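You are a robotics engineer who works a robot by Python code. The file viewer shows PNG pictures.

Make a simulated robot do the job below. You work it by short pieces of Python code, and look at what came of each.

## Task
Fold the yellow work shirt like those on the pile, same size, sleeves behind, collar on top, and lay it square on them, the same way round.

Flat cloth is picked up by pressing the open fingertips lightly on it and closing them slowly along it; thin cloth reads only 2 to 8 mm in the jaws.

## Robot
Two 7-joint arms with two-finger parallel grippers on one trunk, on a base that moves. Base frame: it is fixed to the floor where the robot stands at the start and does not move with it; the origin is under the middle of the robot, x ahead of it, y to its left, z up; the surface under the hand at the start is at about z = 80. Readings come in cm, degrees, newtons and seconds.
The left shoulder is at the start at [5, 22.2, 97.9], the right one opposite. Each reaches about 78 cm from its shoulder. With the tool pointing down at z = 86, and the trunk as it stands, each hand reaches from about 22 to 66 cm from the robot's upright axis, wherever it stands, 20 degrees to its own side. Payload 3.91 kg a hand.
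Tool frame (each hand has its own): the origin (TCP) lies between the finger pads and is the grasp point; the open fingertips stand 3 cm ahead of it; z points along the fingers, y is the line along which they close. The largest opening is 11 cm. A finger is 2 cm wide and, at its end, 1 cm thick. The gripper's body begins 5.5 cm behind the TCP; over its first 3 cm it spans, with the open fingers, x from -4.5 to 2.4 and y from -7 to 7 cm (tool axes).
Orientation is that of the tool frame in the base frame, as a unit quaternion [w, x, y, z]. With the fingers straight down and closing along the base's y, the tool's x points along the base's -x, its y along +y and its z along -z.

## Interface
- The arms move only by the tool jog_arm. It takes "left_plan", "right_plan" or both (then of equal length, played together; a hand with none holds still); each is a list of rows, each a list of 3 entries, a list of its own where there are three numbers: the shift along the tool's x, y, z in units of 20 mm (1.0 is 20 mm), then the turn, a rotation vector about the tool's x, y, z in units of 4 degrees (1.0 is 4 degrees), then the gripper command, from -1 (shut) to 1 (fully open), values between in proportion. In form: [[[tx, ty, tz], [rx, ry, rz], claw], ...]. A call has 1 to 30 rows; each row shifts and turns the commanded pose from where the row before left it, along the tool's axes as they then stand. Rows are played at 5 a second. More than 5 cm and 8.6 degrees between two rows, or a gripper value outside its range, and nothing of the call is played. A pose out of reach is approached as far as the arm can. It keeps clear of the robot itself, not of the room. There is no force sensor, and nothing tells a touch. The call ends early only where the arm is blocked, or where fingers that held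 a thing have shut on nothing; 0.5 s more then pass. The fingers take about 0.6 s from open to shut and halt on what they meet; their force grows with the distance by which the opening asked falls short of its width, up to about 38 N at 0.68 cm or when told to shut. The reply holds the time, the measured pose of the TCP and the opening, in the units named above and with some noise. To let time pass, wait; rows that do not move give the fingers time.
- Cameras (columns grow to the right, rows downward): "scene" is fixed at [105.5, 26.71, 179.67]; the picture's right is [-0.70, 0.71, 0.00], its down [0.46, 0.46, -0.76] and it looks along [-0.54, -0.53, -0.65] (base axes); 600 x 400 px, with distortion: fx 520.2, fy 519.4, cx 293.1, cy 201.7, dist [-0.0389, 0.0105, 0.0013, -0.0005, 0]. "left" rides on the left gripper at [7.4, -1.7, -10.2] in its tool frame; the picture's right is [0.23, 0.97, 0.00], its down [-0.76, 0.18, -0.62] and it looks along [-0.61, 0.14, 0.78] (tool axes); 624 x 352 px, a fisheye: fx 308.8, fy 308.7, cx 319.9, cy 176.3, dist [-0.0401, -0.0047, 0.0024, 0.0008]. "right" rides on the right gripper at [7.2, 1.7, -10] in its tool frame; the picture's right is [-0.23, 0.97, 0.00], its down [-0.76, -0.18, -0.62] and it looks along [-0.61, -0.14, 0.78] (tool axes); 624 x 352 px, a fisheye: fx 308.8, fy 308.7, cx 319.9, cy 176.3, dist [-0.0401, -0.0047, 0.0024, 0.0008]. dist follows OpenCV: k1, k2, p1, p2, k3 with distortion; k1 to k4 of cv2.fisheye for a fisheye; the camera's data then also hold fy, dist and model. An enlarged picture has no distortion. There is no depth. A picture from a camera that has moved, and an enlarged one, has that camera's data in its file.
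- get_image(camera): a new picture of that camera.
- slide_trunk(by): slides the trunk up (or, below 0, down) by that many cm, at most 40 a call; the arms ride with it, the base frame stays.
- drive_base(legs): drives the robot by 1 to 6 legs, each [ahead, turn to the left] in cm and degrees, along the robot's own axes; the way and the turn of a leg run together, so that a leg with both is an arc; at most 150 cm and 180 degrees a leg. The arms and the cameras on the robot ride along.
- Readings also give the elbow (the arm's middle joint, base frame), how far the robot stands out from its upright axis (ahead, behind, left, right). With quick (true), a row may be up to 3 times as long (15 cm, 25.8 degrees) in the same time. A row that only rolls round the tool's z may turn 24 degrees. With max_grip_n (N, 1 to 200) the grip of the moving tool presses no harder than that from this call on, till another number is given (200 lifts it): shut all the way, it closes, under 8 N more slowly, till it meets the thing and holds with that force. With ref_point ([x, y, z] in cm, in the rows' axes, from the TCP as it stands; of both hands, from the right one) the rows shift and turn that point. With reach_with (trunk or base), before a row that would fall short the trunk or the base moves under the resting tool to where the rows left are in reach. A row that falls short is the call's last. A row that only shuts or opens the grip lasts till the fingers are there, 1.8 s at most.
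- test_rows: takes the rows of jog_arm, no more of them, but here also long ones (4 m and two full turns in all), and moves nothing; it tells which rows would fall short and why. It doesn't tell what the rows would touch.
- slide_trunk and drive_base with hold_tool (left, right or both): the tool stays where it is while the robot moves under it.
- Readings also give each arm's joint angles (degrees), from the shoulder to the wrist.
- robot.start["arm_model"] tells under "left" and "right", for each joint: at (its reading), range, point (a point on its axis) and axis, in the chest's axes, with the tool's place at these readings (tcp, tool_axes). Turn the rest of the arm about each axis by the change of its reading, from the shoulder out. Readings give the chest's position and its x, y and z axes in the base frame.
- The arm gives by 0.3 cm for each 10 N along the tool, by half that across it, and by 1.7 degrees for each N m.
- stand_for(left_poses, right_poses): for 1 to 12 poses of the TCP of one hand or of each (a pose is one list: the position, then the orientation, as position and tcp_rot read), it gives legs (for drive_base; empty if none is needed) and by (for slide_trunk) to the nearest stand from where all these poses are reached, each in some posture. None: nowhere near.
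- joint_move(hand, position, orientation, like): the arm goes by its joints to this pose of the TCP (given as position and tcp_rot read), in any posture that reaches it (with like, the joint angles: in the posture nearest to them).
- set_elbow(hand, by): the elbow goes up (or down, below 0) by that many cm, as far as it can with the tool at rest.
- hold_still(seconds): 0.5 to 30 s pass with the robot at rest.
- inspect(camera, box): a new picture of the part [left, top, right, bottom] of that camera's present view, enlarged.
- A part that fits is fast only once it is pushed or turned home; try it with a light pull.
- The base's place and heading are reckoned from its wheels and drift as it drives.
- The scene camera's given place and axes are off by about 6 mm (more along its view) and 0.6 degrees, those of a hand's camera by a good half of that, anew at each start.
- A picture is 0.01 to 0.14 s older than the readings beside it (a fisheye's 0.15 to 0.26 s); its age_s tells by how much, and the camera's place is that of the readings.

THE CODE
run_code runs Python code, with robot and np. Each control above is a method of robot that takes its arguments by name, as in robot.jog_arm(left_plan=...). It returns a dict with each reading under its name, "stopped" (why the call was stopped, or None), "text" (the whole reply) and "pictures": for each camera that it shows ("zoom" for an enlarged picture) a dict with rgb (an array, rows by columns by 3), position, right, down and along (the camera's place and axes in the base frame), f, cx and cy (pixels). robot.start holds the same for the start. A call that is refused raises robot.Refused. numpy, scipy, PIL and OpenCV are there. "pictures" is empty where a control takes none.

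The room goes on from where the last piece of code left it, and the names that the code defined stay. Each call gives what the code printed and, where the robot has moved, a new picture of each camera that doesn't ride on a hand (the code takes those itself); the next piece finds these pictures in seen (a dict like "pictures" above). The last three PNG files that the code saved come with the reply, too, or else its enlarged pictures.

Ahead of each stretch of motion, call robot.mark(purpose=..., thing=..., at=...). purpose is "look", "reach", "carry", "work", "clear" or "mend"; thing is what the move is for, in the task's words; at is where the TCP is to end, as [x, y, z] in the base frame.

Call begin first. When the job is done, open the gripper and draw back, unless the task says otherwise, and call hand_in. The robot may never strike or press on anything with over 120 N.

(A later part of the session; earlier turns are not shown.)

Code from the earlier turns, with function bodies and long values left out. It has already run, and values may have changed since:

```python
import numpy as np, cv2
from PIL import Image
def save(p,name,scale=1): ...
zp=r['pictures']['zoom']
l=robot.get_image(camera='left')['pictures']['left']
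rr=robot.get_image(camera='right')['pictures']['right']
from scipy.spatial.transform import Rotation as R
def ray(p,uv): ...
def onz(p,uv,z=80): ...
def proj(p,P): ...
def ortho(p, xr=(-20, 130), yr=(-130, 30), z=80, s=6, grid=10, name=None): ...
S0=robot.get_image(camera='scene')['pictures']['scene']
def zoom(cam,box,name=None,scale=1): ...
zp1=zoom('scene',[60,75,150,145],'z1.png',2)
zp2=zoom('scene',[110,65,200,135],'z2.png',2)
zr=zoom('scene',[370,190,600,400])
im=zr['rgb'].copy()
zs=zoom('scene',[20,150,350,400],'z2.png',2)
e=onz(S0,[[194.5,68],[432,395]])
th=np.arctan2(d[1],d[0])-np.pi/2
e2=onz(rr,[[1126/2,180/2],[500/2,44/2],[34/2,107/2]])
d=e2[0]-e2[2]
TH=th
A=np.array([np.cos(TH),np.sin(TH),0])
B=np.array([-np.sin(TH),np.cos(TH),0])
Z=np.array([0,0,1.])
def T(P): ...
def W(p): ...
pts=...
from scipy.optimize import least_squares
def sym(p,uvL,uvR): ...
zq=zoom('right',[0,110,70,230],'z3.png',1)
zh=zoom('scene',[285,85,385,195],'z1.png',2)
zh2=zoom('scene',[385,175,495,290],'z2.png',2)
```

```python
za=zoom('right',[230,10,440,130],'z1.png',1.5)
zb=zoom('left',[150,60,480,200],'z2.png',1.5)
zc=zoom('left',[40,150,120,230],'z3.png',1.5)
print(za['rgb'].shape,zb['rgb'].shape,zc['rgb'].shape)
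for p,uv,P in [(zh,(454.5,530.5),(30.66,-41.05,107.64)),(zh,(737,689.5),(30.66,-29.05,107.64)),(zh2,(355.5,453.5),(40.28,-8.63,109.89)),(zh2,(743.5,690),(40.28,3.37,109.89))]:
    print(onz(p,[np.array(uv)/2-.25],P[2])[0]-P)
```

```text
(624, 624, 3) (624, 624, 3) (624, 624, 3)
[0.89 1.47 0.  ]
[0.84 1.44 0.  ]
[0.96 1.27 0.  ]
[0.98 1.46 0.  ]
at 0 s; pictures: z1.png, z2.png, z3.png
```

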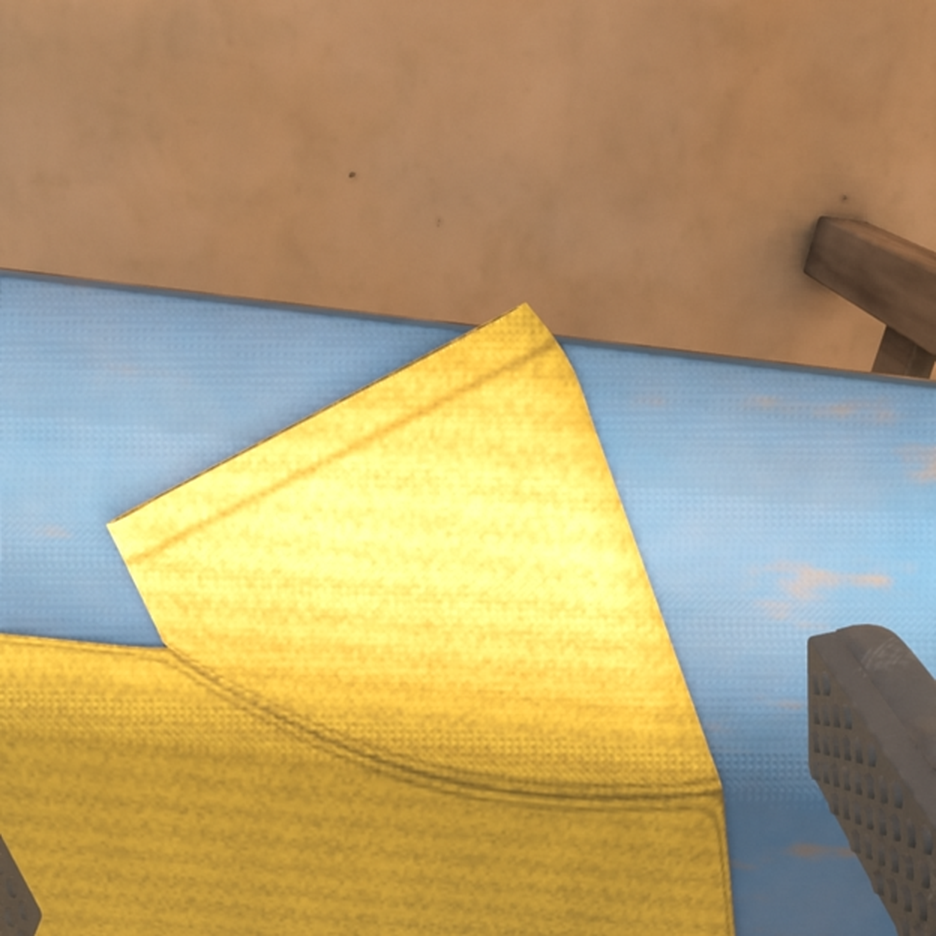

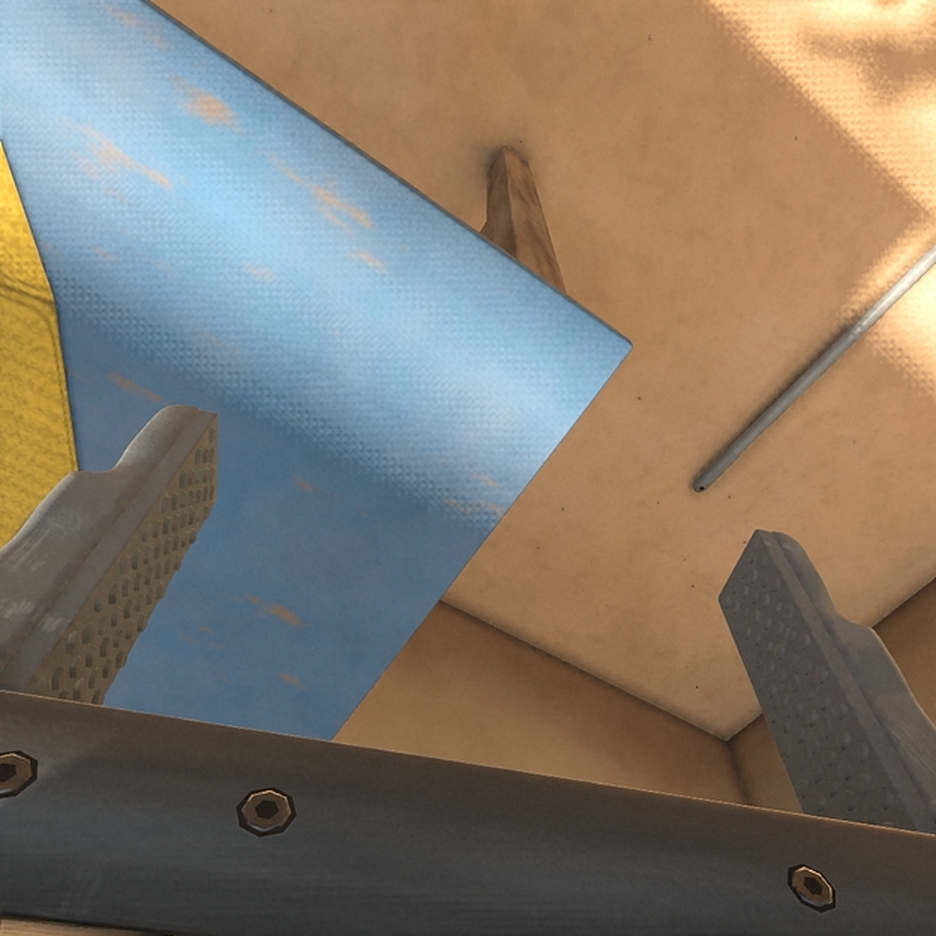

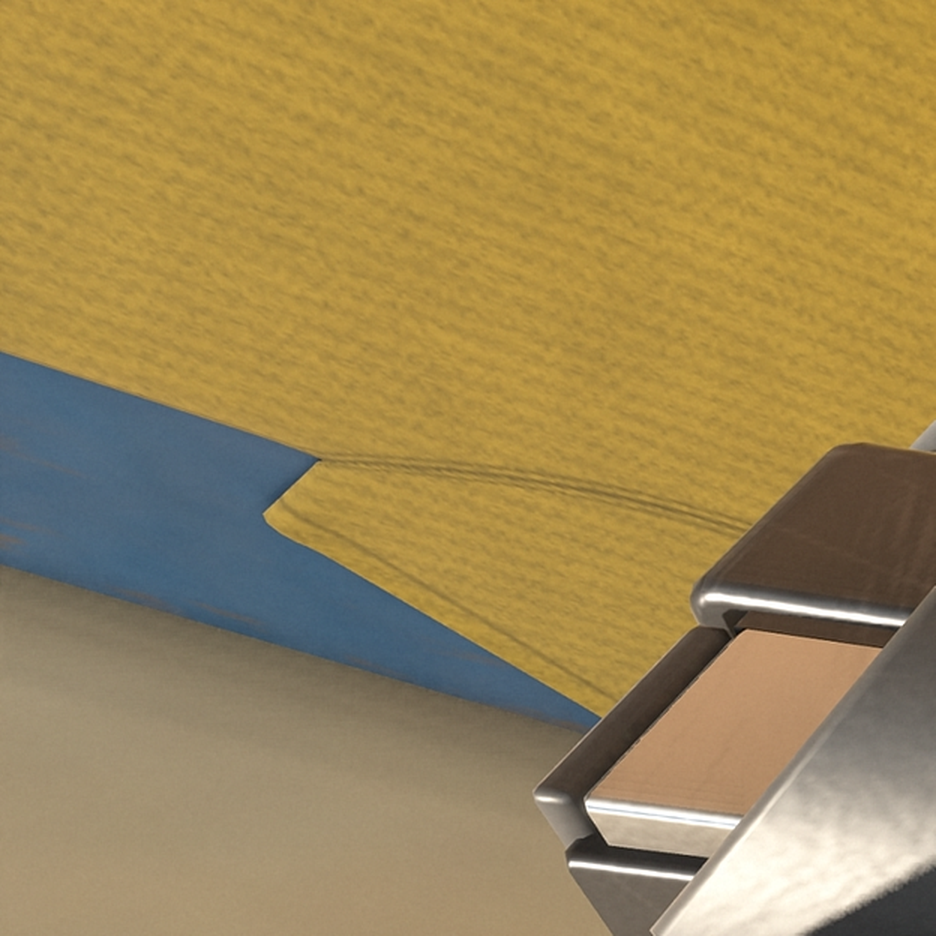

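```python
CAL={c:np.zeros(6) for c in ('scene','left','right')}
def cor(p,cam,c=None):
    c=CAL[cam] if c is None else c
    M=np.stack([p['right'],p['down'],p['along']],1)
    U,_,Vt=np.linalg.svd(M); M=U@Vt
    q=dict(p); q['position']=np.array(p['position'])+M@c[:3]
    M2=M@R.from_rotvec(np.radians(c[3:])).as_matrix()
    q['right'],q['down'],q['along']=M2.T
    return q
def px(u,v,s): return (np.array([u,v],float)+.5)/s-.5
OBS=[] # (cam,pic,uv,name,sigma px)
KNOWN={'f1':(30.66,-41.05,107.64),'f2':(30.66,-29.05,107.64),'f3':(40.28,-8.63,109.89),'f4':(40.28,3.37,109.89),
 'Ra':(29.66,-29.55,107.64),'Rb':(31.66,-29.55,107.64),'Rc':(31.66,-40.55,107.64),
 'La':(39.28,-8.13,109.89),'Lb':(41.28,-8.13,109.89),'Lc':(39.28,2.87,109.89),'Ld':(41.28,2.87,109.89)}
OBS+=[('scene',zh,px(454.5,530.5,2),'f1',3),('scene',zh,px(737,689.5,2),'f2',3),('scene',zh2,px(355.5,453.5,2),'f3',3),('scene',zh2,px(743.5,690,2),'f4',3)]
for k,v in pts.items(): OBS.append(('scene',zs,px(*v,2),k,1))
OBS+=[('right',za,px(526,303,1.5),'cuffN_hi',2),('right',za,px(107,524,1.5),'cuffN_lo',2),('right',za,px(165,647,1.5),'armN',2),('right',za,px(721,785,1.5),'shN',3),
('right',zq,px(550,100,1),'hemN',3),('right',rr,px(830,406,2),'colN',1),('right',rr,px(1126,180,2),'tabL',1),
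('left',zb,px(633,347,1.5),'tabL',1),('left',zb,px(53,298,1.5),'shN',2),('left',zc,px(318,461,1.5),'armF',4),('left',zc,px(263,515,1.5),'cuffF_lo',4),
('scene',zr,px(555,768,2),'tabL',1),('scene',zp2,px(1038,35,2),'tabR',1)]
OBS+=[('right',za,px(808,637,1.5),'Ra',5),('right',za,px(810,767,1.5),'Rb',5),('right',za,px(42,917,1.5),'Rc',5),
('left',zb,px(217,414,1.5),'La',3),('left',zb,px(217,497,1.5),'Lb',3),('left',zb,px(756,530,1.5),'Lc',3),('left',zb,px(718,598,1.5),'Ld',3)]
# pile points
OBS+=[('scene',zp1,px(312,599,2),'pColL',2),('scene',zp1,px(222,385,2),'pColR',2),('scene',zp1,px(299,657,2),'pColL0',2),('scene',zp1,px(472,632,2),'pShL',3),('scene',zp1,px(494,719,2),'pHemL0',3),('scene',zp1,px(750,343,2),'corn',2),('scene',zp1,px(447,696,2),'pShL0',3),
('right',zq,px(329,500,1),'pColL',2),('right',zq,px(154,494,1),'pColR',2),('right',zq,px(361,489,1),'pColL0',2),('right',zq,px(352,489,1),'pShL',3),('right',zq,px(395,461,1),'pHemL0',3),('right',zq,px(16,367,1),'corn',2),('right',zq,px(389,479,1),'pShL0',3)]
ONT={k:0.4 for k in pts}; ONT.update(tabL=0,tabR=0)
def bundle(zprior=(80,0.5),verbose=True):
    names=sorted({o[3] for o in OBS if o[3] not in KNOWN})
    X0=[]
    for n in names:
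        o=[o for o in OBS if o[3]==n][0]; X0.append(onz(o[1],[o[2]],81)[0])
    def f(x):
        cal={'scene':x[:6],'left':x[6:12],'right':x[12:18]}; zt=x[18]; X=dict(zip(names,x[19:].reshape(-1,3))); X.update(KNOWN)
        r=[cal['scene']/[.4,.4,.7,.4,.4,.4],cal['left']/[.22,.22,.35,.25,.25,.25],cal['right']/[.22,.22,.35,.25,.25,.25],[(zt-zprior[0])/zprior[1]]]
        for c,p,uv,n,s in OBS: r.append((proj(cor(p,c,cal[c]),X[n])[0]-uv)/s)
        for n in names:
            if n in ONT: r.append([(X[n][2]-zt-ONT[n])/0.15])
        return np.concatenate(r)
    s=least_squares(f,np.r_[np.zeros(18),80,np.ravel(X0)],loss='soft_l1')
    x=s.x; CAL.update(scene=x[:6],left=x[6:12],right=x[12:18])
    X=dict(zip(names,x[19:].reshape(-1,3)))
    if verbose:
        print(CAL,'zt',x[18],'cost',s.cost)
        for n in names: print(n,T(X[n]))
        r=f(x)[19:19+2*len(OBS)].reshape(-1,2)
        print([(o[0],o[3],np.round(e,1)) for o,e in zip(OBS,r) if abs(e).max()>1.5])
    return X
X=bundle()
zrc=cor(zr,'scene')
for n,a_,b_ in [('cover top in',(868,517),(665,387)),('cover top out',(952,568),(590,343)),('cover bot out',(868,699),(517,458)),('bar',(878,194),(765,138))]:
    print(n,sym(zrc,a_,b_))
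for z in (72,76,80): print(z,onz(zrc,np.array([[705,250],[860,345],[1010,425],[1090,345],[1110,370]])/2,z))
```

```text
{'scene': array([-0.07, -1.01,  1.03, -0.01, -0.18, -0.12]), 'left': array([ 0.01, -0.33, -0.14,  0.13, -0.  , -0.06]), 'right': array([-0.01, -0.34, -0.93,  0.14,  0.02, -0.07])} zt 79.50763714625937 cost 11.829269017338572
armF [102.32 -29.74  79.91]
armN [ 52.29 -30.11  79.88]
colF [84.8  -0.86 79.91]
colN [69.35 -1.07 79.86]
corn [  76.68 -118.98   82.78]
cuffF_hi [115.45 -18.05  79.91]
cuffF_lo [107.11 -31.8   79.91]
cuffN_hi [ 39.14 -18.56  79.89]
cuffN_lo [ 47.65 -32.08  80.03]
hemF [102.32 -71.32  79.91]
hemN [ 52.78 -71.7   79.89]
neckF [86.29 -2.35 79.91]
neckN [67.41 -2.92 79.91]
pColL [  91.92 -110.77   81.86]
pColL0 [  92.8  -110.91   79.9 ]
pColR [  92.77 -125.22   81.92]
pHemL0 [  87.84 -104.24   80.24]
pShL [  87.73 -104.18   83.41]
pShL0 [  88.96 -104.39   81.31]
shF [98.35 -6.92 79.91]
shN [55.77 -7.25 79.9 ]
tabL [40.05 22.22 79.48]
tabR [  41.   -142.76   79.51]
[]
cover top in (array([-2.13,  8.75, 57.26]), np.float64(0.17316381250697233))
cover top out (array([-1.41, 15.37, 58.02]), np.float64(0.510619088365897))
cover bot out (array([ 6.91, 15.4 , 50.27]), np.float64(0.01742123907863934))
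bar (array([10.5 ,  3.68, 97.06]), np.float64(0.9359681770872437))
72 [[ -3.25  -9.51  72.  ]
 [ -2.79   3.32  72.  ]
 [ -3.41  14.16  72.  ]
 [-14.59  15.11  72.  ]
 [-13.28  17.09  72.  ]]
76 [[  0.75  -8.21  76.  ]
 [  1.19   4.15  76.  ]
 [  0.6   14.59  76.  ]
 [-10.17  15.5   76.  ]
 [ -8.9   17.4   76.  ]]
80 [[ 4.75 -6.9  80.  ]
 [ 5.17  4.98 80.  ]
 [ 4.61 15.01 80.  ]
 [-5.75 15.9  80.  ]
 [-4.53 17.72 80.  ]]
at 0 s; pictures: none, as the robot has not moved
```

```python
TH=np.radians(-19.4)
A=np.array([np.cos(TH),np.sin(TH),0]);B=np.array([-np.sin(TH),np.cos(TH),0])
for n in X: print(n,T(X[n]),end='; ')
print()
print('bucket',T(onz(cor(S0,'scene'),[[427,140]],0)),'desk leg',T(onz(cor(S0,'scene'),[[457,135]],0)), 'desk top corner',T(onz(cor(S0,'scene'),[[463,22],[598,100]],78)))
def q2R(q): return R.from_quat([q[1],q[2],q[3],q[0]])
def R2q(r): q=r.as_quat(); return [q[3],q[0],q[1],q[2]]
ST=dict(robot.start)
CMD={h:(np.array(ST[h+'_position'],float),q2R(ST[h+'_tcp_rot'])) for h in ('left','right')}
GR={'left':1.,'right':1.}
def rows_from(p,r,poses):
    out=[]
    for P,Rr,g in poses:
        t=r.inv().apply(np.array(P)-p)/2; w=np.degrees((r.inv()*Rr).as_rotvec())/4
        out.append([t.tolist(),w.tolist(),float(g)]); p,r=np.array(P,float),Rr
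    return out
DOWN=R.from_matrix(np.diag([-1.,1,-1]))
def ori(yaw=0,tilt=0,tdir=0,base=0):
    # yaw about z from the standard (camera toward the robot); fingers lean by tilt toward the direction tdir (deg)
    d=np.radians(tdir+base); ax=np.array([np.sin(d),-np.cos(d),0])
    return R.from_rotvec(ax*np.radians(tilt))*R.from_euler('z',yaw+base,degrees=True)*DOWN
print(ori(0,30,0).apply([0,0,1]))
def test(L=None,Rr=None):
    kw={}
    if L: kw['left_plan']=rows_from(*CMD['left'],[(p,r,1) for p,r in L])
    if Rr: kw['right_plan']=rows_from(*CMD['right'],[(p,r,1) for p,r in Rr])
    try: return robot.test_rows(**kw)['text']
    except robot.Refused as e: return 'REF '+str(e)
z=73
for yl in (90,-90):
    print('yaw',yl,test([((42,24,z),ori(yl)),((21,24,z),ori(yl)),((40,24,z+17),ori(yl)),((56,24,z),ori(yl))],[((52,-26,z),ori(-yl)),((31,-26,z),ori(-yl)),((40,-26,z+10),ori(-yl)),((48,-26,z),ori(-yl))]))
```

```text
armF [102.13 -30.38  79.91]; armN [ 52.11 -30.43  79.88]; colF [84.8  -1.38 79.91]; colN [69.34 -1.5  79.86]; corn [  75.94 -119.46   82.78]; cuffF_hi [115.34 -18.77  79.91]; cuffF_lo [106.91 -32.46  79.91]; cuffN_hi [ 39.02 -18.8   79.89]; cuffN_lo [ 47.45 -32.37  80.03]; hemF [101.88 -71.95  79.91]; hemN [ 52.34 -72.03  79.89]; neckF [86.27 -2.89 79.91]; neckN [67.39 -3.34 79.91]; pColL [  91.23 -111.34   81.86]; pColL0 [  92.11 -111.49   79.9 ]; pColR [  91.99 -125.79   81.92]; pHemL0 [  87.19 -104.79   80.24]; pShL [  87.08 -104.72   83.41]; pShL0 [  88.31 -104.94   81.31]; shF [98.3  -7.53 79.91]; shN [55.72 -7.59 79.9 ]; tabL [40.18 21.97 79.48]; tabR [  40.11 -143.01   79.51]; 
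bucket [[ -99.61 -146.33    0.  ]] desk leg [[-120.11 -142.82    0.  ]] desk top corner [[ -99.54 -136.98   78.  ]
 [ -96.37  -51.33   78.  ]]
[ 0.5   0.   -0.87]
yaw 90 left hand would fall short: row 2, 3 (row 2: joint 4 at its end (1 is at the shoulder); short by 5.1 cm and 0.0 degrees; another posture of the arm reaches the last pose; with reach_with the robot looks for a place from which the rows are in reach)
right hand would fall short: row 1 (row 1: joint 1, 2 at its end (1 is at the shoulder); short by 0.7 cm and 1.0 degrees; another posture of the arm reaches the last pose; with reach_with the robot looks for a place from which the rows are in reach)
yaw -90 left hand would fall short: row 1, 2, 3, 4 (row 1: joint 7 at its end (1 is at the shoulder); short by 15.9 cm and 30.0 degrees; another posture of the arm reaches the last pose; with reach_with the robot looks for a place from which the rows are in reach)
right hand would fall short: row 1, 2, 3, 4 (row 1: joint 1, 7 at its end (1 is at the shoulder); short by 26.5 cm and 54.0 degrees; another posture of the arm reaches the last pose; with reach_with the robot looks for a place from which the rows are in reach)
at 0 s; pictures: scene
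```

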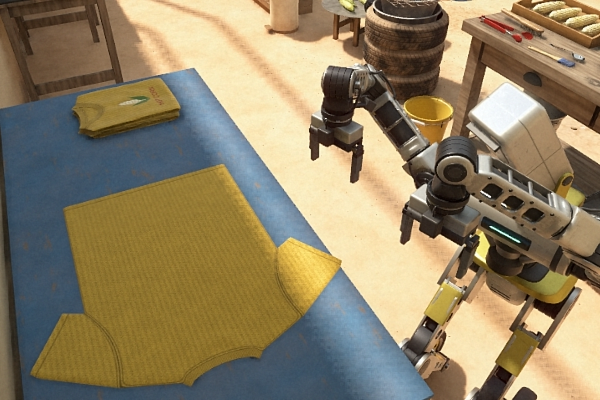

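```python
AM=robot.start['arm_model']
def fk(h,q,full=False):
    m=AM[h]; Rm=np.eye(3); t=np.zeros(3); P=[];Ax=[]
    for i in range(7):
        ax=np.array(m['axis'][i]); ax=ax/np.linalg.norm(ax); p=np.array(m['point'][i])
        P.append(Rm@p+t); Ax.append(Rm@ax)
        Ri=R.from_rotvec(ax*np.radians(q[i]-m['at'][i])).as_matrix()
        t=Rm@(p-Ri@p)+t; Rm=Rm@Ri
    tcp=Rm@np.array(m['tcp'])+t; Rt=Rm@np.array(m['tool_axes']).T
    return (tcp,Rt,np.array(P),np.array(Ax)) if full else (tcp,Rt)
def ik(h,p,r,q0,it=60,wn=0.0,qn=None):
    q=np.array(q0,float); lo,hi=np.array(AM[h]['range']).T; Rt=r.as_matrix()
    for k in range(it):
        t,Rm,P,Ax=fk(h,q,True)
        e=np.r_[p-t,R.from_matrix(Rt@Rm.T).as_rotvec()*20]
        if np.linalg.norm(e)<0.01: break
        J=np.r_[np.cross(Ax,t-P).T,Ax.T*20]; act=np.ones(7,bool)
        for _ in range(3):
            Ja=J*act; dq=Ja.T@np.linalg.solve(Ja@Ja.T+1.0*np.eye(6),e)
            bad=((q<=lo+1e-6)&(dq<0))|((q>=hi-1e-6)&(dq>0))
            if not (bad&act).any(): break
            act&=~bad
        dq=np.degrees(dq); dq*=min(1,15/max(abs(dq).max(),1e-9)); q=np.clip(q+dq,lo,hi)
    return q,np.linalg.norm(e)
rng=np.random.default_rng(0)
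def sols(h,p,r,n=25):
    lo,hi=np.array(AM[h]['range']).T; out=[]
    for i in range(n):
        q,e=ik(h,np.array(p,float),r,lo+(hi-lo)*(0.15+0.7*rng.random(7)))
        if e<0.05: out.append((np.minimum(q-lo,hi-q).min(),q,fk(h,q,True)[2][3]))
    return sorted(out,key=lambda s:-s[0])
for h in ('left','right'):
    print(h,fk(h,np.zeros(7),True)[2], fk(h,np.zeros(7))[1])
for p in [(42,24,-25),(22,24,-25),(56,24,-25),(22,-28,-25),(38,-20,-25)]:
    print(p)
    for m,q,e in sols('left',p,ori(90))[:5]: print('  ',round(m),q.round(),e)
```

```text
left [[  5.    15.78   0.  ]
 [  5.    22.22   0.  ]
 [  5.    22.23  -8.93]
 [  7.    22.23 -29.76]
 [  5.01  22.23 -38.98]
 [  5.01  22.23 -58.56]
 [  5.01  22.23 -64.06]] [[-1.  0. -0.]
 [ 0.  1.  0.]
 [ 0.  0. -1.]]
right [[  5.   -15.78   0.  ]
 [  5.   -22.22   0.  ]
 [  5.   -22.22  -8.93]
 [  7.   -22.22 -29.77]
 [  5.   -22.21 -38.99]
 [  5.   -22.22 -58.57]
 [  5.   -22.21 -64.07]] [[-1.  0.  0.]
 [ 0.  1.  0.]
 [-0.  0. -1.]]
(42, 24, -25)
   29 [ 78.  56. -87. 108. -98.  86. -37.] [23.08 45.67 -3.61]
   19 [  62.   53.  -66.  108. -105.   96.  -39.] [22.34 45.   -8.38]
   17 [ 112.   49. -130.  108.  -83.   64.  -37.] [24.81 43.57  6.43]
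   14 [  54.   51.  -56.  108.   70. -101.  139.] [ 21.97  44.18 -10.94]
   5 [  43.   44.  -41.  108.   63. -110.  135.] [ 21.4   42.05 -15.09]
(22, 24, -25)
(56, 24, -25)
   37 [  94.   33. -110.   66.  -80.   75.  -59.] [31.04 36.74  0.96]
   33 [ 86.  34. -95.  66.  90. -82. 122.] [30.68 37.27 -2.02]
   24 [  75.   33.  -74.   66. -104.   91.  -60.] [30.19 36.94 -6.22]
   20 [ 102.   29. -127.   66.  -66.   67.  -62.] [31.51 35.17  4.41]
   13 [  64.   28.  -51.   66. -122.  102.  -64.] [ 29.71  34.9  -10.89]
(22, -28, -25)
(38, -20, -25)
at 0 s; pictures: none, as the robot has not moved
```

```python
def top(p,ar,br,z=80,s=10,grid=5,name=None,marks=()):
    H=int((ar[1]-ar[0])*s); Wd=int((br[1]-br[0])*s)
    aa,bb=np.meshgrid(ar[1]-np.arange(H)/s,br[1]-np.arange(Wd)/s,indexing='ij')
    P=W(np.stack([aa.ravel(),bb.ravel(),np.full(aa.size,z)],1))
    uv=proj(p,P).reshape(H,Wd,2).astype(np.float32)
    im=cv2.remap(np.ascontiguousarray(p['rgb']),uv[...,0],uv[...,1],cv2.INTER_CUBIC)
    if grid:
        ov=im.copy(); ga=np.arange(np.ceil(ar[0]/grid)*grid,ar[1],grid); gb=np.arange(np.ceil(br[0]/grid)*grid,br[1],grid)
        for x in ga: r_=int(round((ar[1]-x)*s)); cv2.line(ov,(0,r_),(Wd,r_),(255,255,255),1)
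        for y in gb: c=int(round((br[1]-y)*s)); cv2.line(ov,(c,0),(c,H),(255,255,255),1)
        im=cv2.addWeighted(ov,0.25,im,0.75,0)
        for x in ga: cv2.putText(im,f'{x:.0f}',(2,int(round((ar[1]-x)*s))-2),0,0.45,(255,0,0),1)
        for y in gb: cv2.putText(im,f'{y:.0f}',(int(round((br[1]-y)*s))+2,12),0,0.45,(255,0,0),1)
    for m in marks: cv2.circle(im,(int(round((br[1]-m[1])*s)),int(round((ar[1]-m[0])*s))),3,(255,0,255),-1)
    if name: Image.fromarray(im).save(name)
    return im
top(cor(zp,'scene'),(48,100),(-142,-94),z=83.3,s=18,name='o.png')
top(cor(zs,'scene'),(35,120),(-80,10),z=79.9,s=11,name='o2.png',marks=[(44.5,-19.8),(55.5,-69)])
for p,rr_ in [((39.5,24.5,-34),90),((18.5,24.5,-34),90),((54.5,24.5,-34),90)]:
    print(p,[(round(m),q.round().tolist(),e.round().tolist()) for m,q,e in sols('left',p,ori(rr_),20)[:3]])
for p,rr_ in [((50,-25,-34),-90),((29,-25,-34),-90)]:
    print(p,[(round(m),q.round().tolist(),e.round().tolist()) for m,q,e in sols('right',p,ori(rr_),20)[:3]])
```

```text
(39.5, 24.5, -34) [(36, [68.0, 56.0, -92.0, 108.0, -108.0, 75.0, -36.0], [22.0, 46.0, -7.0]), (24, [89.0, 53.0, -119.0, 108.0, 80.0, -62.0, 148.0], [24.0, 45.0, -1.0]), (17, [30.0, 46.0, -42.0, 108.0, -126.0, 98.0, -48.0], [17.0, 43.0, -18.0])]
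(18.5, 24.5, -34) []
(54.5, 24.5, -34) [(41, [75.0, 34.0, -94.0, 64.0, -96.0, 74.0, -59.0], [30.0, 37.0, -7.0]), (34, [85.0, 32.0, -113.0, 64.0, -82.0, 65.0, -59.0], [31.0, 36.0, -3.0]), (31, [63.0, 32.0, -70.0, 64.0, -113.0, 84.0, -61.0], [29.0, 37.0, -11.0])]
(50, -25, -34) [(30, [59.0, 41.0, -70.0, 80.0, 68.0, -85.0, 126.0], [26.0, -40.0, -12.0]), (28, [56.0, 40.0, -65.0, 80.0, 65.0, -87.0, 125.0], [25.0, -40.0, -13.0]), (15, [42.0, 30.0, -38.0, 80.0, 46.0, -100.0, 116.0], [24.0, -36.0, -19.0])]
(29, -25, -34) [(14, [7.0, 53.0, -29.0, 130.0, 49.0, -99.0, 139.0], [9.0, -45.0, -18.0]), (14, [29.0, 65.0, -57.0, 130.0, 57.0, -85.0, 149.0], [13.0, -49.0, -12.0]), (14, [59.0, 69.0, -91.0, 130.0, 61.0, -75.0, 155.0], [16.0, -49.0, -6.0])]
at 0 s; pictures: o.png, o2.png
```

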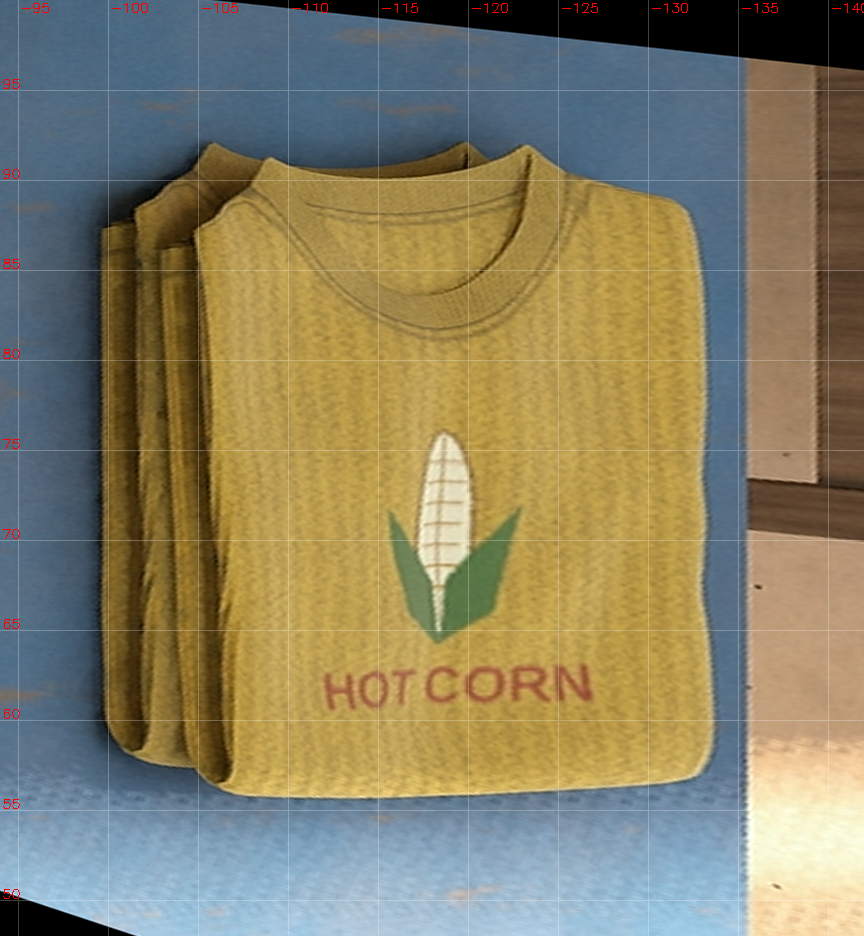

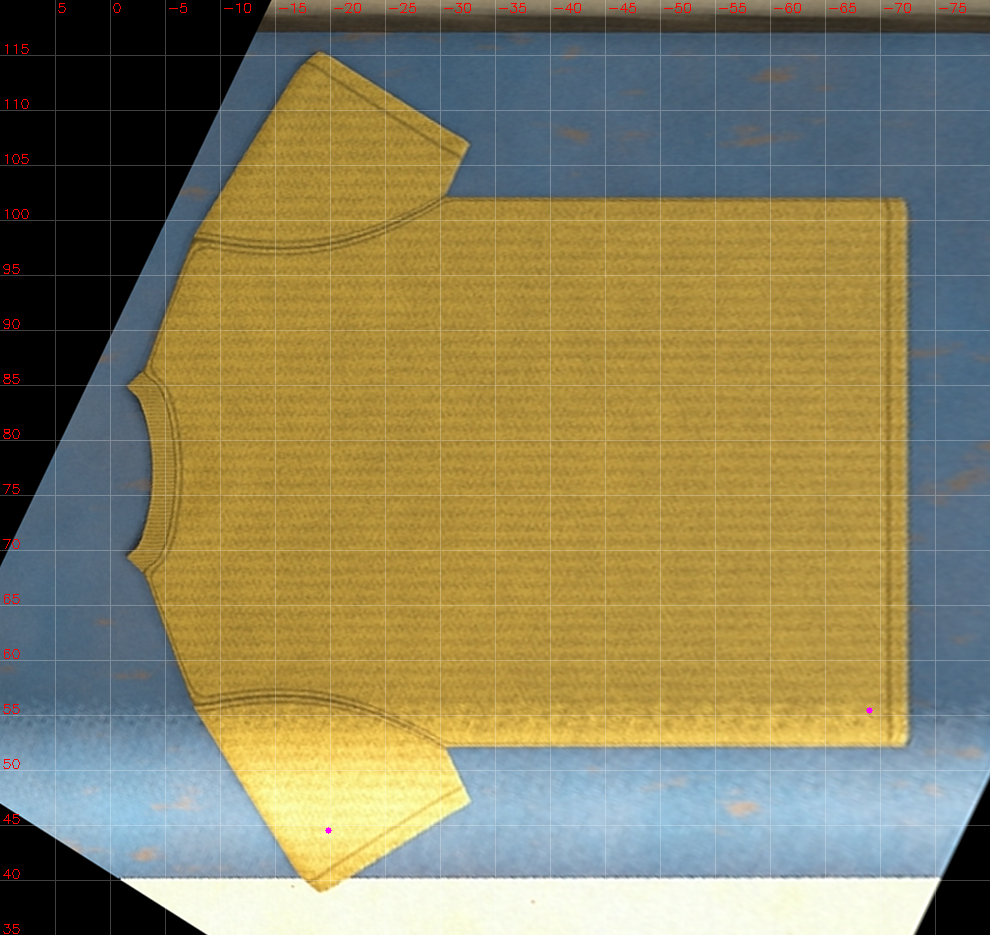

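```python
def upd(r,reset=()):
    global ST
    ST=r
    for h in reset: CMD[h]=(np.array(r[h+'_position'],float),q2R(r[h+'_tcp_rot']))
def show(r=None):
    r=r or ST
    if r.get('stopped'): print('STOPPED',r['stopped'])
    for h in ('left','right'):
        p=np.array(r[h+'_position']); print(h,T(p),'err',T(p-CMD[h][0]),'ang',round(np.degrees((CMD[h][1].inv()*q2R(r[h+'_tcp_rot'])).magnitude()),1),'w',r[h+'_grip_width'],'q',np.round(r[h+'_joint angles']).astype(int).tolist())
    x,y,hd=r['robot x, y, heading']; print('t',r['t'],'base',T([x,y,0])[:2],round(hd-np.degrees(TH),2),'chest z',r['chest position'][2])
robot.mark(purpose='reach',thing='yellow work shirt',at=W([44.5,-19.8,92]).tolist())
tg=np.array([2.,-45]); d=tg-T([-0.18,-0.07,0])[:2]; hd=np.degrees(np.arctan2(d[1],d[0]))
r=robot.drive_base(legs=[[0,hd-19.4],[float(np.linalg.norm(d)),0],[0,-hd]]); upd(r,('left','right')); show()
r=robot.slide_trunk(by=18); upd(r,('left','right')); show(); print(r['text'])
```

```text
left [ 42.52 -47.28 112.89] err [0. 0. 0.] ang 0.0 w 11.0 q [134, -3, -90, 49, -52, 115, -120]
right [ 32.33 -79.49 110.64] err [0. 0. 0.] ang 0.0 w 11.0 q [-2, 126, 38, 94, -47, 115, -152]
t 10.9 base [  2.54 -43.86] -1.0 chest z 97.87
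left [ 42.59 -47.27 130.82] err [0. 0. 0.] ang 0.0 w 11.0 q [134, -3, -91, 49, -52, 115, -120]
right [ 32.32 -79.49 128.53] err [0. 0. 0.] ang 0.0 w 11.0 q [-2, 126, 37, 94, -47, 114, -152]
t 13.6 base [  2.54 -43.86] -1.0 chest z 115.9
t: 13.6
left_position: [24.47, -58.73, 130.82]
left_tcp_rot: [0.0, 0.176, 0.984, 0.0]
left_grip_width: 11.0
left_joint angles: [134.1, -2.7, -90.6, 49.3, -52.4, 115.0, -119.5]
left_elbow: [18.8, -33.7, 136.5]
right_position: [4.08, -85.71, 128.53]
right_tcp_rot: [-0.001, 0.179, 0.984, 0.0]
right_grip_width: 11.0
right_joint angles: [-1.9, 126.2, 37.2, 94.5, -46.7, 114.5, -152.4]
right_elbow: [-21.5, -87.4, 134.4]
trunk travel left (down, up): [-40.1, 8.2]
robot x, y, heading: [-12.17, -42.21, -20.4]
stands out: [45.0, 29.0, 29.0, 53.0]
chest position: [-12.39, -42.21, 115.9]
chest axes: [[0.9371, -0.349, -0.0001], [0.349, 0.9371, 0.0001], [0.0001, -0.0001, 1.0]]
at 14 s; pictures: scene
```

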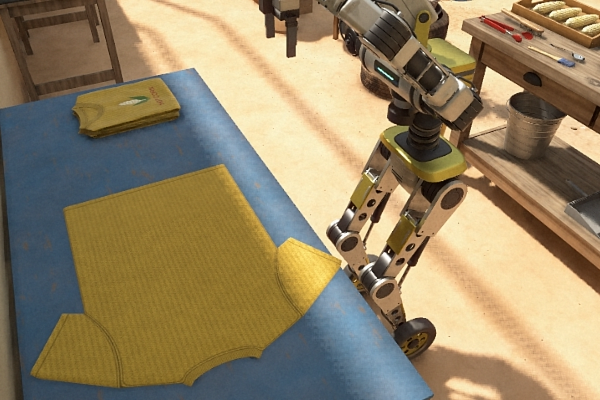

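```python
l1=robot.get_image(camera='left')['pictures']['left']; r1=robot.get_image(camera='right')['pictures']['right']
a_=top(cor(l1,'left'),(35,120),(-100,10),z=79.9,s=9,name='o.png',marks=[T(X[k]) for k in pts])
b_=top(cor(r1,'right'),(35,120),(-145,-35),z=79.9,s=9,name='o2.png',marks=[T(X[k]) for k in X])
save(r1,'r.png',2)
def chest():
    return np.array(ST['chest position']),np.array(ST['chest axes']).T
def ikw(h,P,Rr,q0):
    c,M=chest(); return ik(h,M.T@(np.array(P)-c),R.from_matrix(M.T)*Rr,q0)
BASE=np.degrees(TH)
def O(yaw=0,tilt=0,tdir=0): return ori(yaw,tilt,tdir,BASE)
qR,e=ikw('right',W([55,-69,95]),O(-90),[75,40,-95,75,-95,75,-55]); print(qR,e)
qL,e=ikw('left',W([44.5,-19.8,95]),O(90),[75,50,-95,100,-100,75,-40]); print(qL,e)
c,M=chest()
for h,q1 in (('right',qR),('left',qL)):
    q0=np.array(ST[h+'_joint angles'])
    for s in np.linspace(0,1,7):
        t,Rm,P,_=fk(h,q0+(q1-q0)*s,True); print(h,T(c+M@t),T(M@Rm[:,2]),T(c+M@P[3]))
```

```text
[ 88.24  40.32 -90.79  77.52 -90.9   87.83 -53.79] 0.0007631102292712317
[ 86.93  57.89 -89.85 109.99 -92.38  88.24 -36.84] 0.00019095600129035706
right [ 32.33 -79.49 128.54] [-0. -0. -1.] [  8.72 -89.58 134.38]
right [ 32.69 -88.59 122.9 ] [ 0.09  0.19 -0.98] [  5.68 -93.64 127.63]
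right [ 34.95 -92.46 113.89] [ 0.12  0.35 -0.93] [  6.4  -95.76 120.12]
right [ 39.71 -90.14 104.78] [ 0.07  0.45 -0.89] [ 10.71 -95.76 113.91]
right [ 45.47 -83.24  98.28] [-0.02  0.44 -0.9 ] [ 17.42 -93.67 110.66]
right [ 50.58 -75.08  95.11] [-0.07  0.29 -0.95] [ 24.68 -89.74 111.15]
right [ 55. -69.  95.] [ 0. -0. -1.] [ 30.59 -84.4  115.13]
left [ 42.6  -47.28 130.78] [ 0.  0. -1.] [ 28.97 -25.58 136.51]
left [ 46.95 -42.37 125.73] [-0.01 -0.01 -1.  ] [ 31.79 -20.38 133.48]
left [ 49.84 -37.35 119.69] [-0.01 -0.02 -1.  ] [ 33.36 -15.21 129.66]
left [ 51.04 -32.42 113.11] [-0.01 -0.02 -1.  ] [ 33.52 -10.24 125.46]
left [ 50.48 -27.74 106.49] [-0.01 -0.02 -1.  ] [ 32.2   -5.62 121.32]
left [ 48.23 -23.48 100.31] [-0.   -0.01 -1.  ] [ 29.5   -1.48 117.69]
left [ 44.5 -19.8  95. ] [-0. -0. -1.] [ 25.64   2.03 114.97]
at 14 s; pictures: o.png, o2.png, r.png
```

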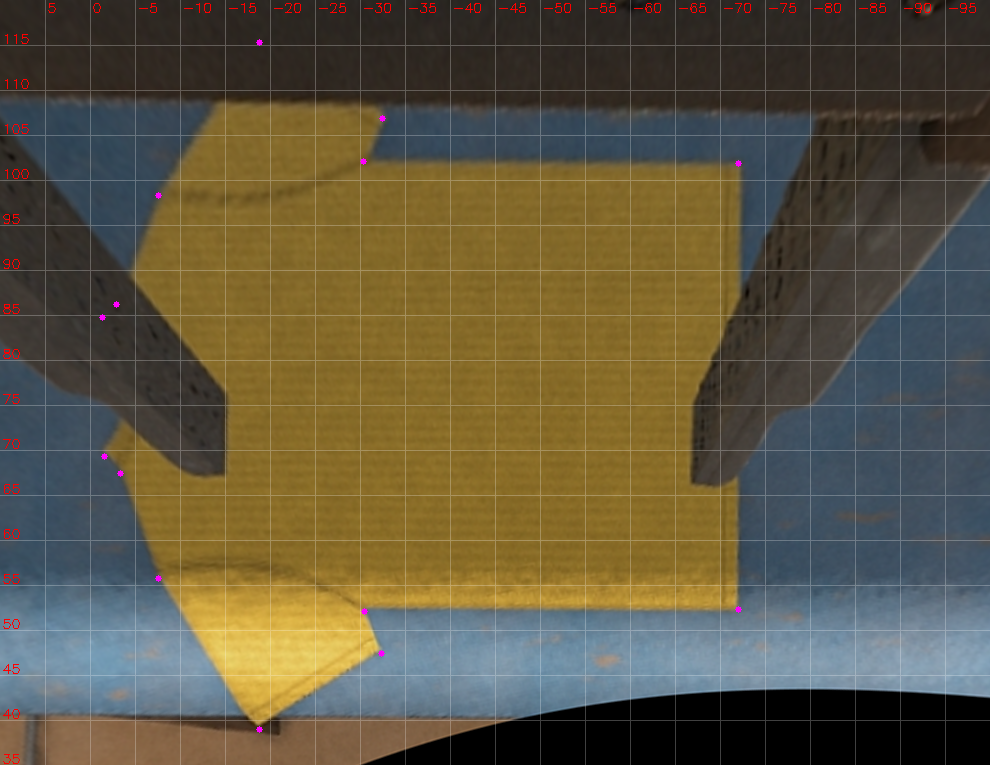

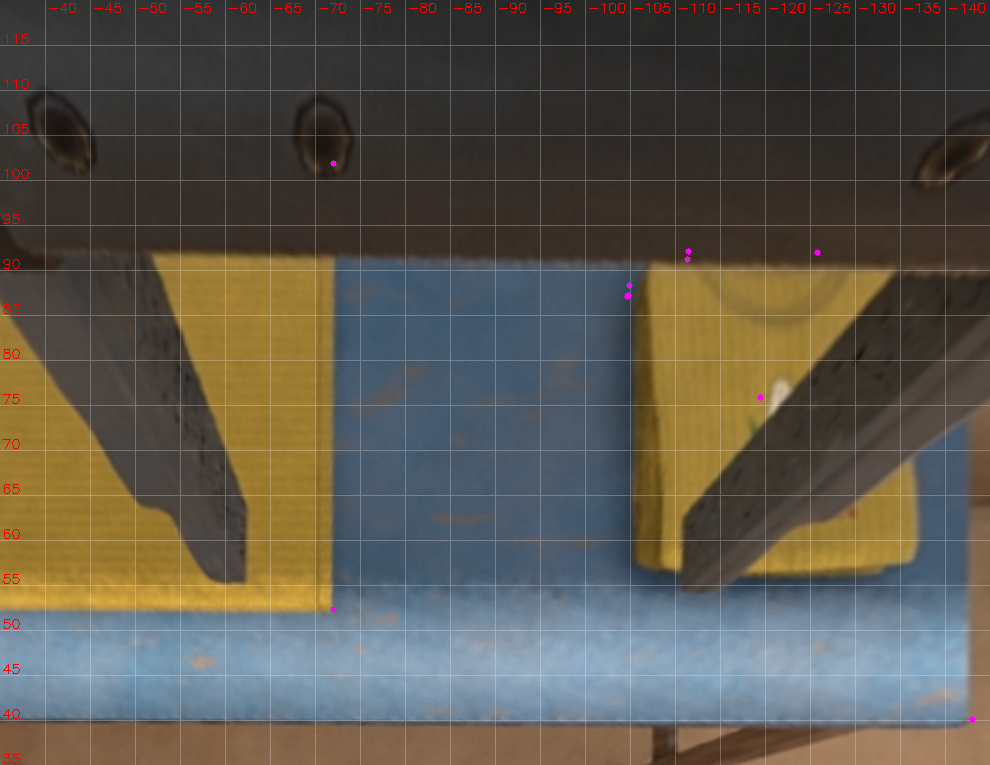

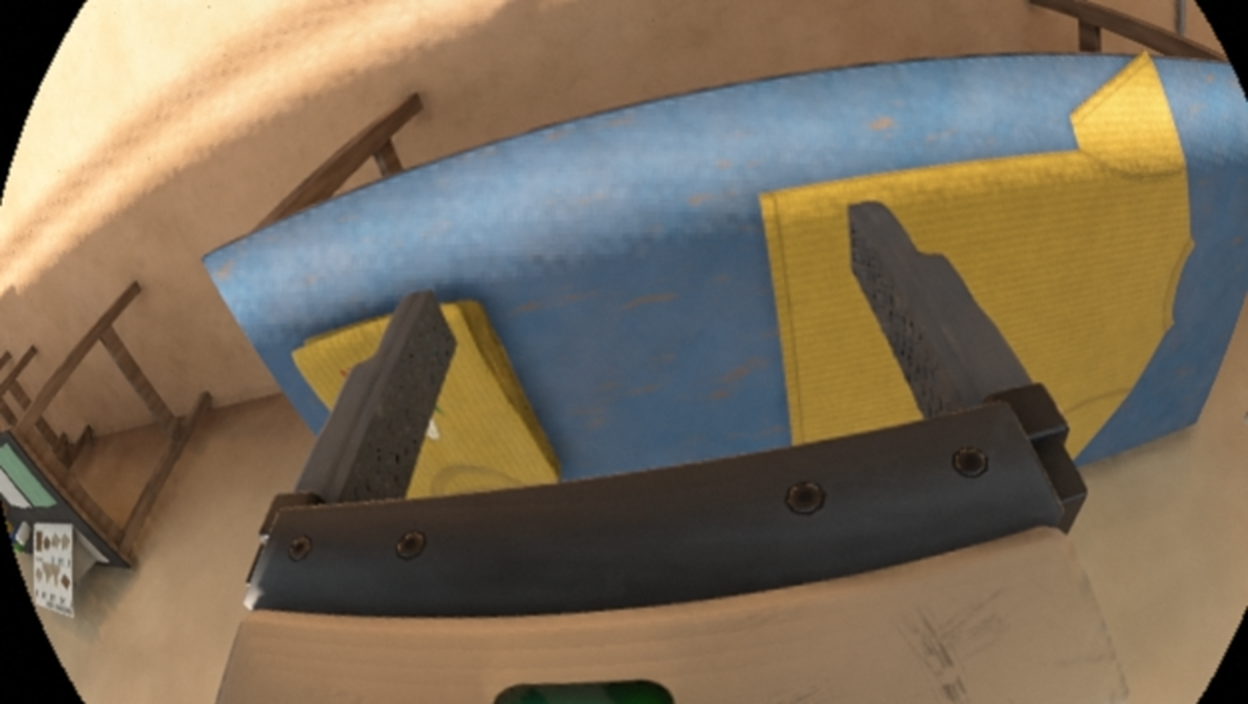

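```python
from scipy.spatial.transform import Slerp
from scipy.interpolate import PchipInterpolator,CubicSpline
def gw(w): return float(np.clip(w/5.5-1,-1,1))
def ease(n,k=0.25):
    t=np.linspace(0,1,400); v=np.minimum(1,np.minimum(t,1-t)/k+0.15) if k>0 else np.ones(400)
    s=np.r_[0,np.cumsum((v[1:]+v[:-1])/2)]; return np.interp(np.arange(1,n+1)/n,t,s/s[-1])
def keys(h,K,n,k=0.25,start=None):
    # K: list of (s, table-frame pos, Rotation or None, opening cm or None); begins at the commanded pose
    p0,r0=start or CMD[h]; S=[0];P=[T(p0)];Rs=[r0];G=[GR[h]]
    for s,p,r,w in K:
        S.append(s);P.append(P[-1] if p is None else np.array(p,float));Rs.append(Rs[-1] if r is None else r);G.append(G[-1] if w is None else gw(w))
    u=np.clip(ease(n,k),0,1)
    pp=PchipInterpolator(S,np.array(P))(u) if len(S)>2 else np.array(P[0])+(P[1]-P[0])*u[:,None]
    rs=Slerp(S,R.concatenate(Rs))(u); g=np.interp(u,S,G)
    return [(W(pp[i]),rs[i],g[i]) for i in range(n)]
def mk(L,Rr):
    kw={}
    if L: kw['left_plan']=rows_from(*CMD['left'],L)
    if Rr: kw['right_plan']=rows_from(*CMD['right'],Rr)
    return kw
def chk(L=None,Rr=None):
    kw=mk(L,Rr)
    print({k:(round(max(np.linalg.norm(r[0]) for r in v)*2,1),round(max(np.linalg.norm(r[1]) for r in v)*4,1)) for k,v in kw.items()})
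    t=robot.test_rows(**kw)['text']; print(t); return 'fall short' not in t
def go(L=None,Rr=None,quiet=False,**opt):
    r=robot.jog_arm(**mk(L,Rr),**opt)
    for h,pl in (('left',L),('right',Rr)):
        if pl: CMD[h]=(np.array(pl[-1][0]),pl[-1][1]); GR[h]=pl[-1][2]
    upd(r)
    if r.get('stopped') or not quiet: show()
    if r.get('stopped'): print(r['text'])
    return r
def pic(c): return cor(robot.get_image(camera=c)['pictures'][c],c)
def zc_(c,box): return cor(robot.inspect(camera=c,box=box)['pictures']['zoom'],c)
robot.mark(purpose='reach',thing='near hem corner of the yellow work shirt',at=W([55.7,-69,83]).tolist())
P=W([55.7,-69,97]); r=robot.joint_move(hand='right',position=P.tolist(),orientation=R2q(O(-90)),like=qR.tolist()); upd(r); CMD['right']=(P,O(-90)); show()
robot.mark(purpose='reach',thing='near sleeve and hem corner of the yellow work shirt',at=W([44.7,-19.8,83]).tolist())
L=keys('left',[(0.7,(45,-22,99),O(80),6),(1,(44.7,-19.8,86),O(90),5)],20)
Rr=keys('right',[(0.5,None,None,8),(1,(55.7,-69,86),O(-90),5)],20)
if chk(L,Rr):
    go(L,Rr); l2=pic('left'); r2=pic('right'); save(l2,'l.png',2); save(r2,'r.png',2)
```

```text
left [ 42.55 -47.28 130.9 ] err [-0.04 -0.01  0.08] ang 0.2 w 11.0 q [134, -3, -90, 49, -52, 115, -120]
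right [ 55.74 -69.01  97.02] err [ 0.04 -0.01  0.02] ang 0.3 w 11.0 q [90, 39, -89, 75, -90, 91, -55]
t 17.9 base [  2.54 -43.86] -1.0 chest z 115.87
{'left_plan': (np.float64(4.1), np.float64(7.1)), 'right_plan': (np.float64(1.8), np.float64(0.0))}
every row is in reach
left [ 44.73 -19.83  86.02] err [ 0.03 -0.03  0.02] ang 0.1 w 5.17 q [100, 50, -125, 106, -90, 62, -36]
right [ 55.73 -68.97  85.96] err [ 0.03  0.03 -0.04] ang 0.2 w 5.09 q [79, 37, -92, 70, -95, 79, -57]
t 22.3 base [  2.54 -43.86] -1.0 chest z 115.83
at 22 s; pictures: scene, l.png, r.png
```

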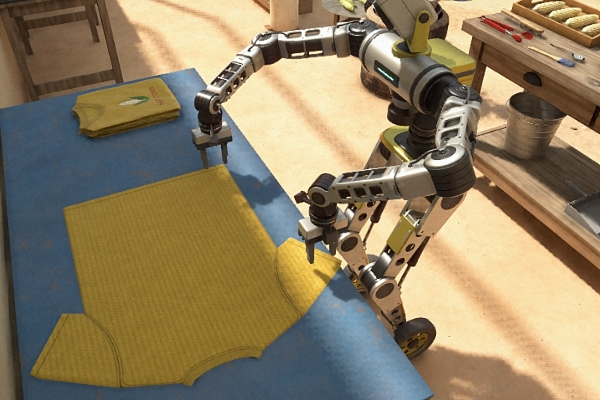

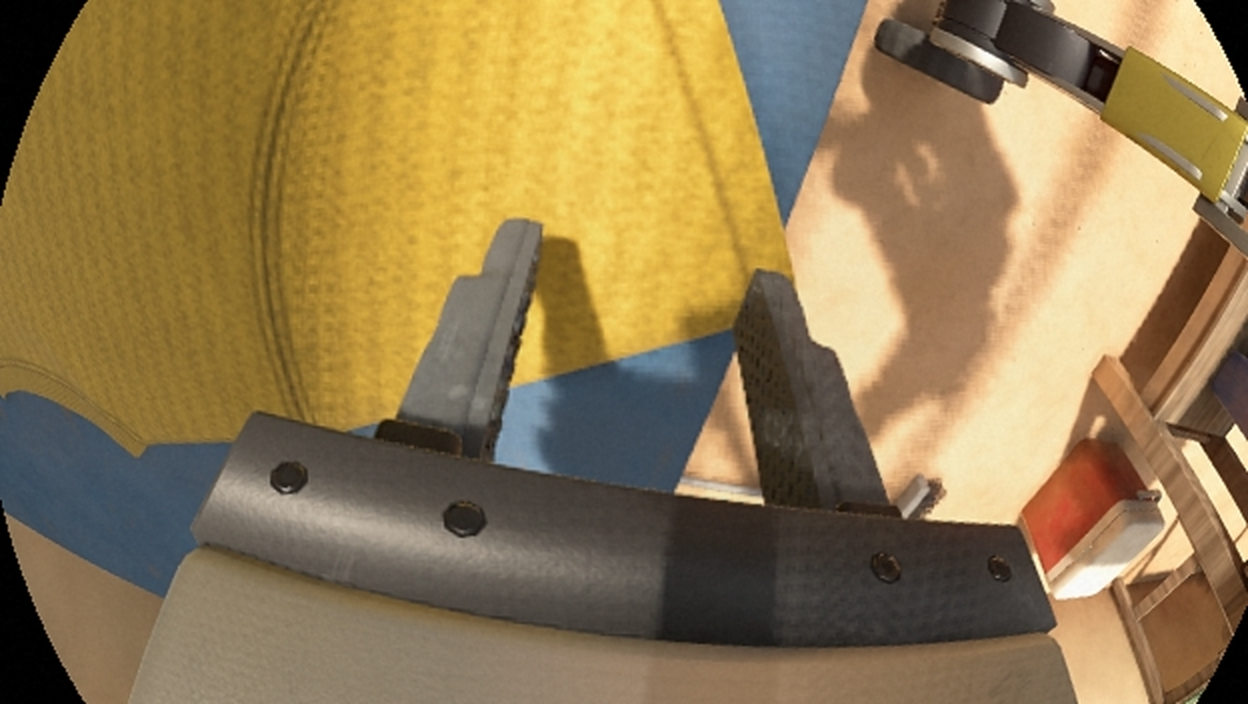

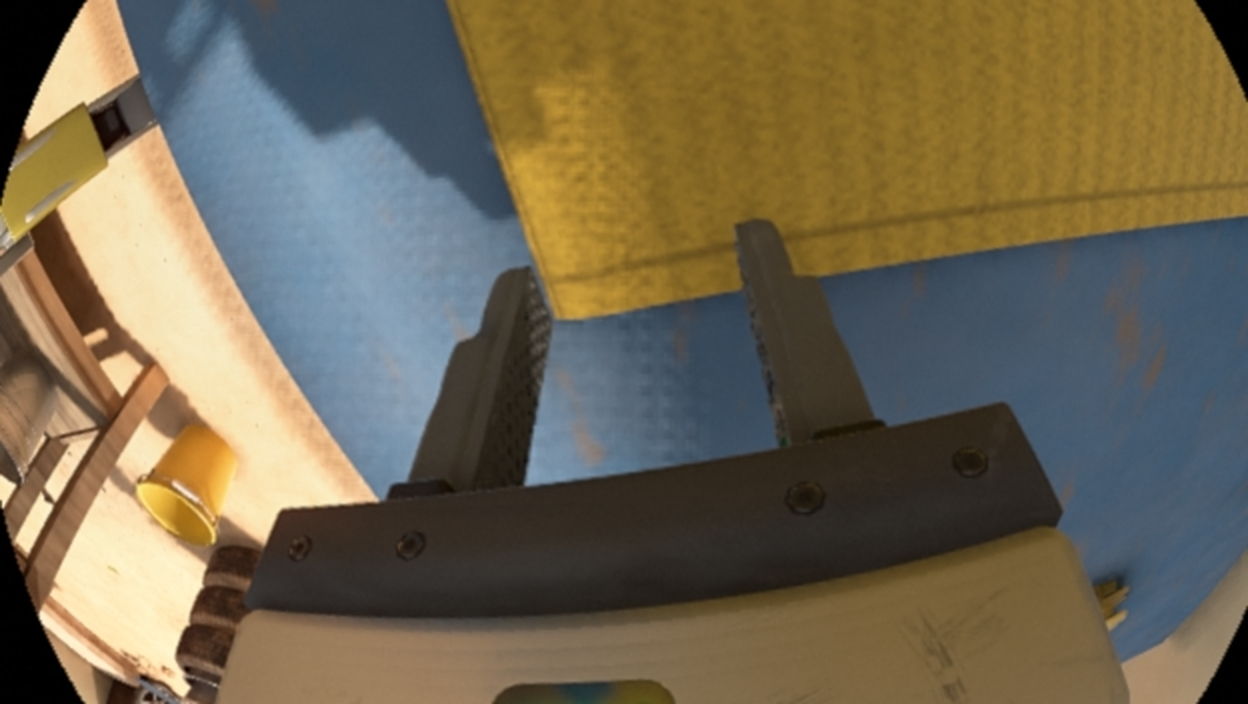

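```python
for z in (79.5,80,80.5):
    print(z,'R hem',T(onz(r2,[px(558,321,2)],z))[0],'L col',T(onz(l2,[px(139,457,2)],z))[0],'L edge',T(onz(l2,[px(866,0,2),px(683,480,2)],z-.4))[:,0],'R edge',T(onz(r2,[px(118,0,2),px(377,497,2)],z-.4))[:,0])
def tips(h,w):
    p,r=CMD[h]; return [T(p+r.apply([sx,sy*(w/2+d),3])) for sx in(-1,1) for sy in (-1,1) for d in (0,1)]
top(l2,(33,63),(-36,0),z=79.9,s=22,name='o.png',marks=tips('left',5)+[T(X[k]) for k in pts])
top(r2,(38,68),(-82,-56),z=79.9,s=22,name='o2.png',marks=tips('right',5)+[T(X[k]) for k in pts])
zz=zc_('scene',[280,195,360,275]); im=zz['rgb'].copy()
for t in tips('left',5.1): u,v=proj(zz,W(t))[0]; cv2.circle(im,(int(round(u)),int(round(v))),1,(255,0,0),-1)
Image.fromarray(im).resize((1200,792),Image.LANCZOS).save('z1.png')
```

```text
79.5 R hem [ 52.22 -72.02  79.5 ] L col [69.95 -1.   79.5 ] L edge [40.31 40.18] R edge [40.01 39.75]
80 R hem [ 52.39 -71.69  80.  ] L col [69.24 -1.8  80.  ] L edge [40.49 40.37] R edge [40.52 40.27]
80.5 R hem [ 52.55 -71.36  80.5 ] L col [68.53 -2.61 80.5 ] L edge [40.68 40.56] R edge [41.03 40.78]
at 22 s; pictures: o.png, o2.png, z1.png
```

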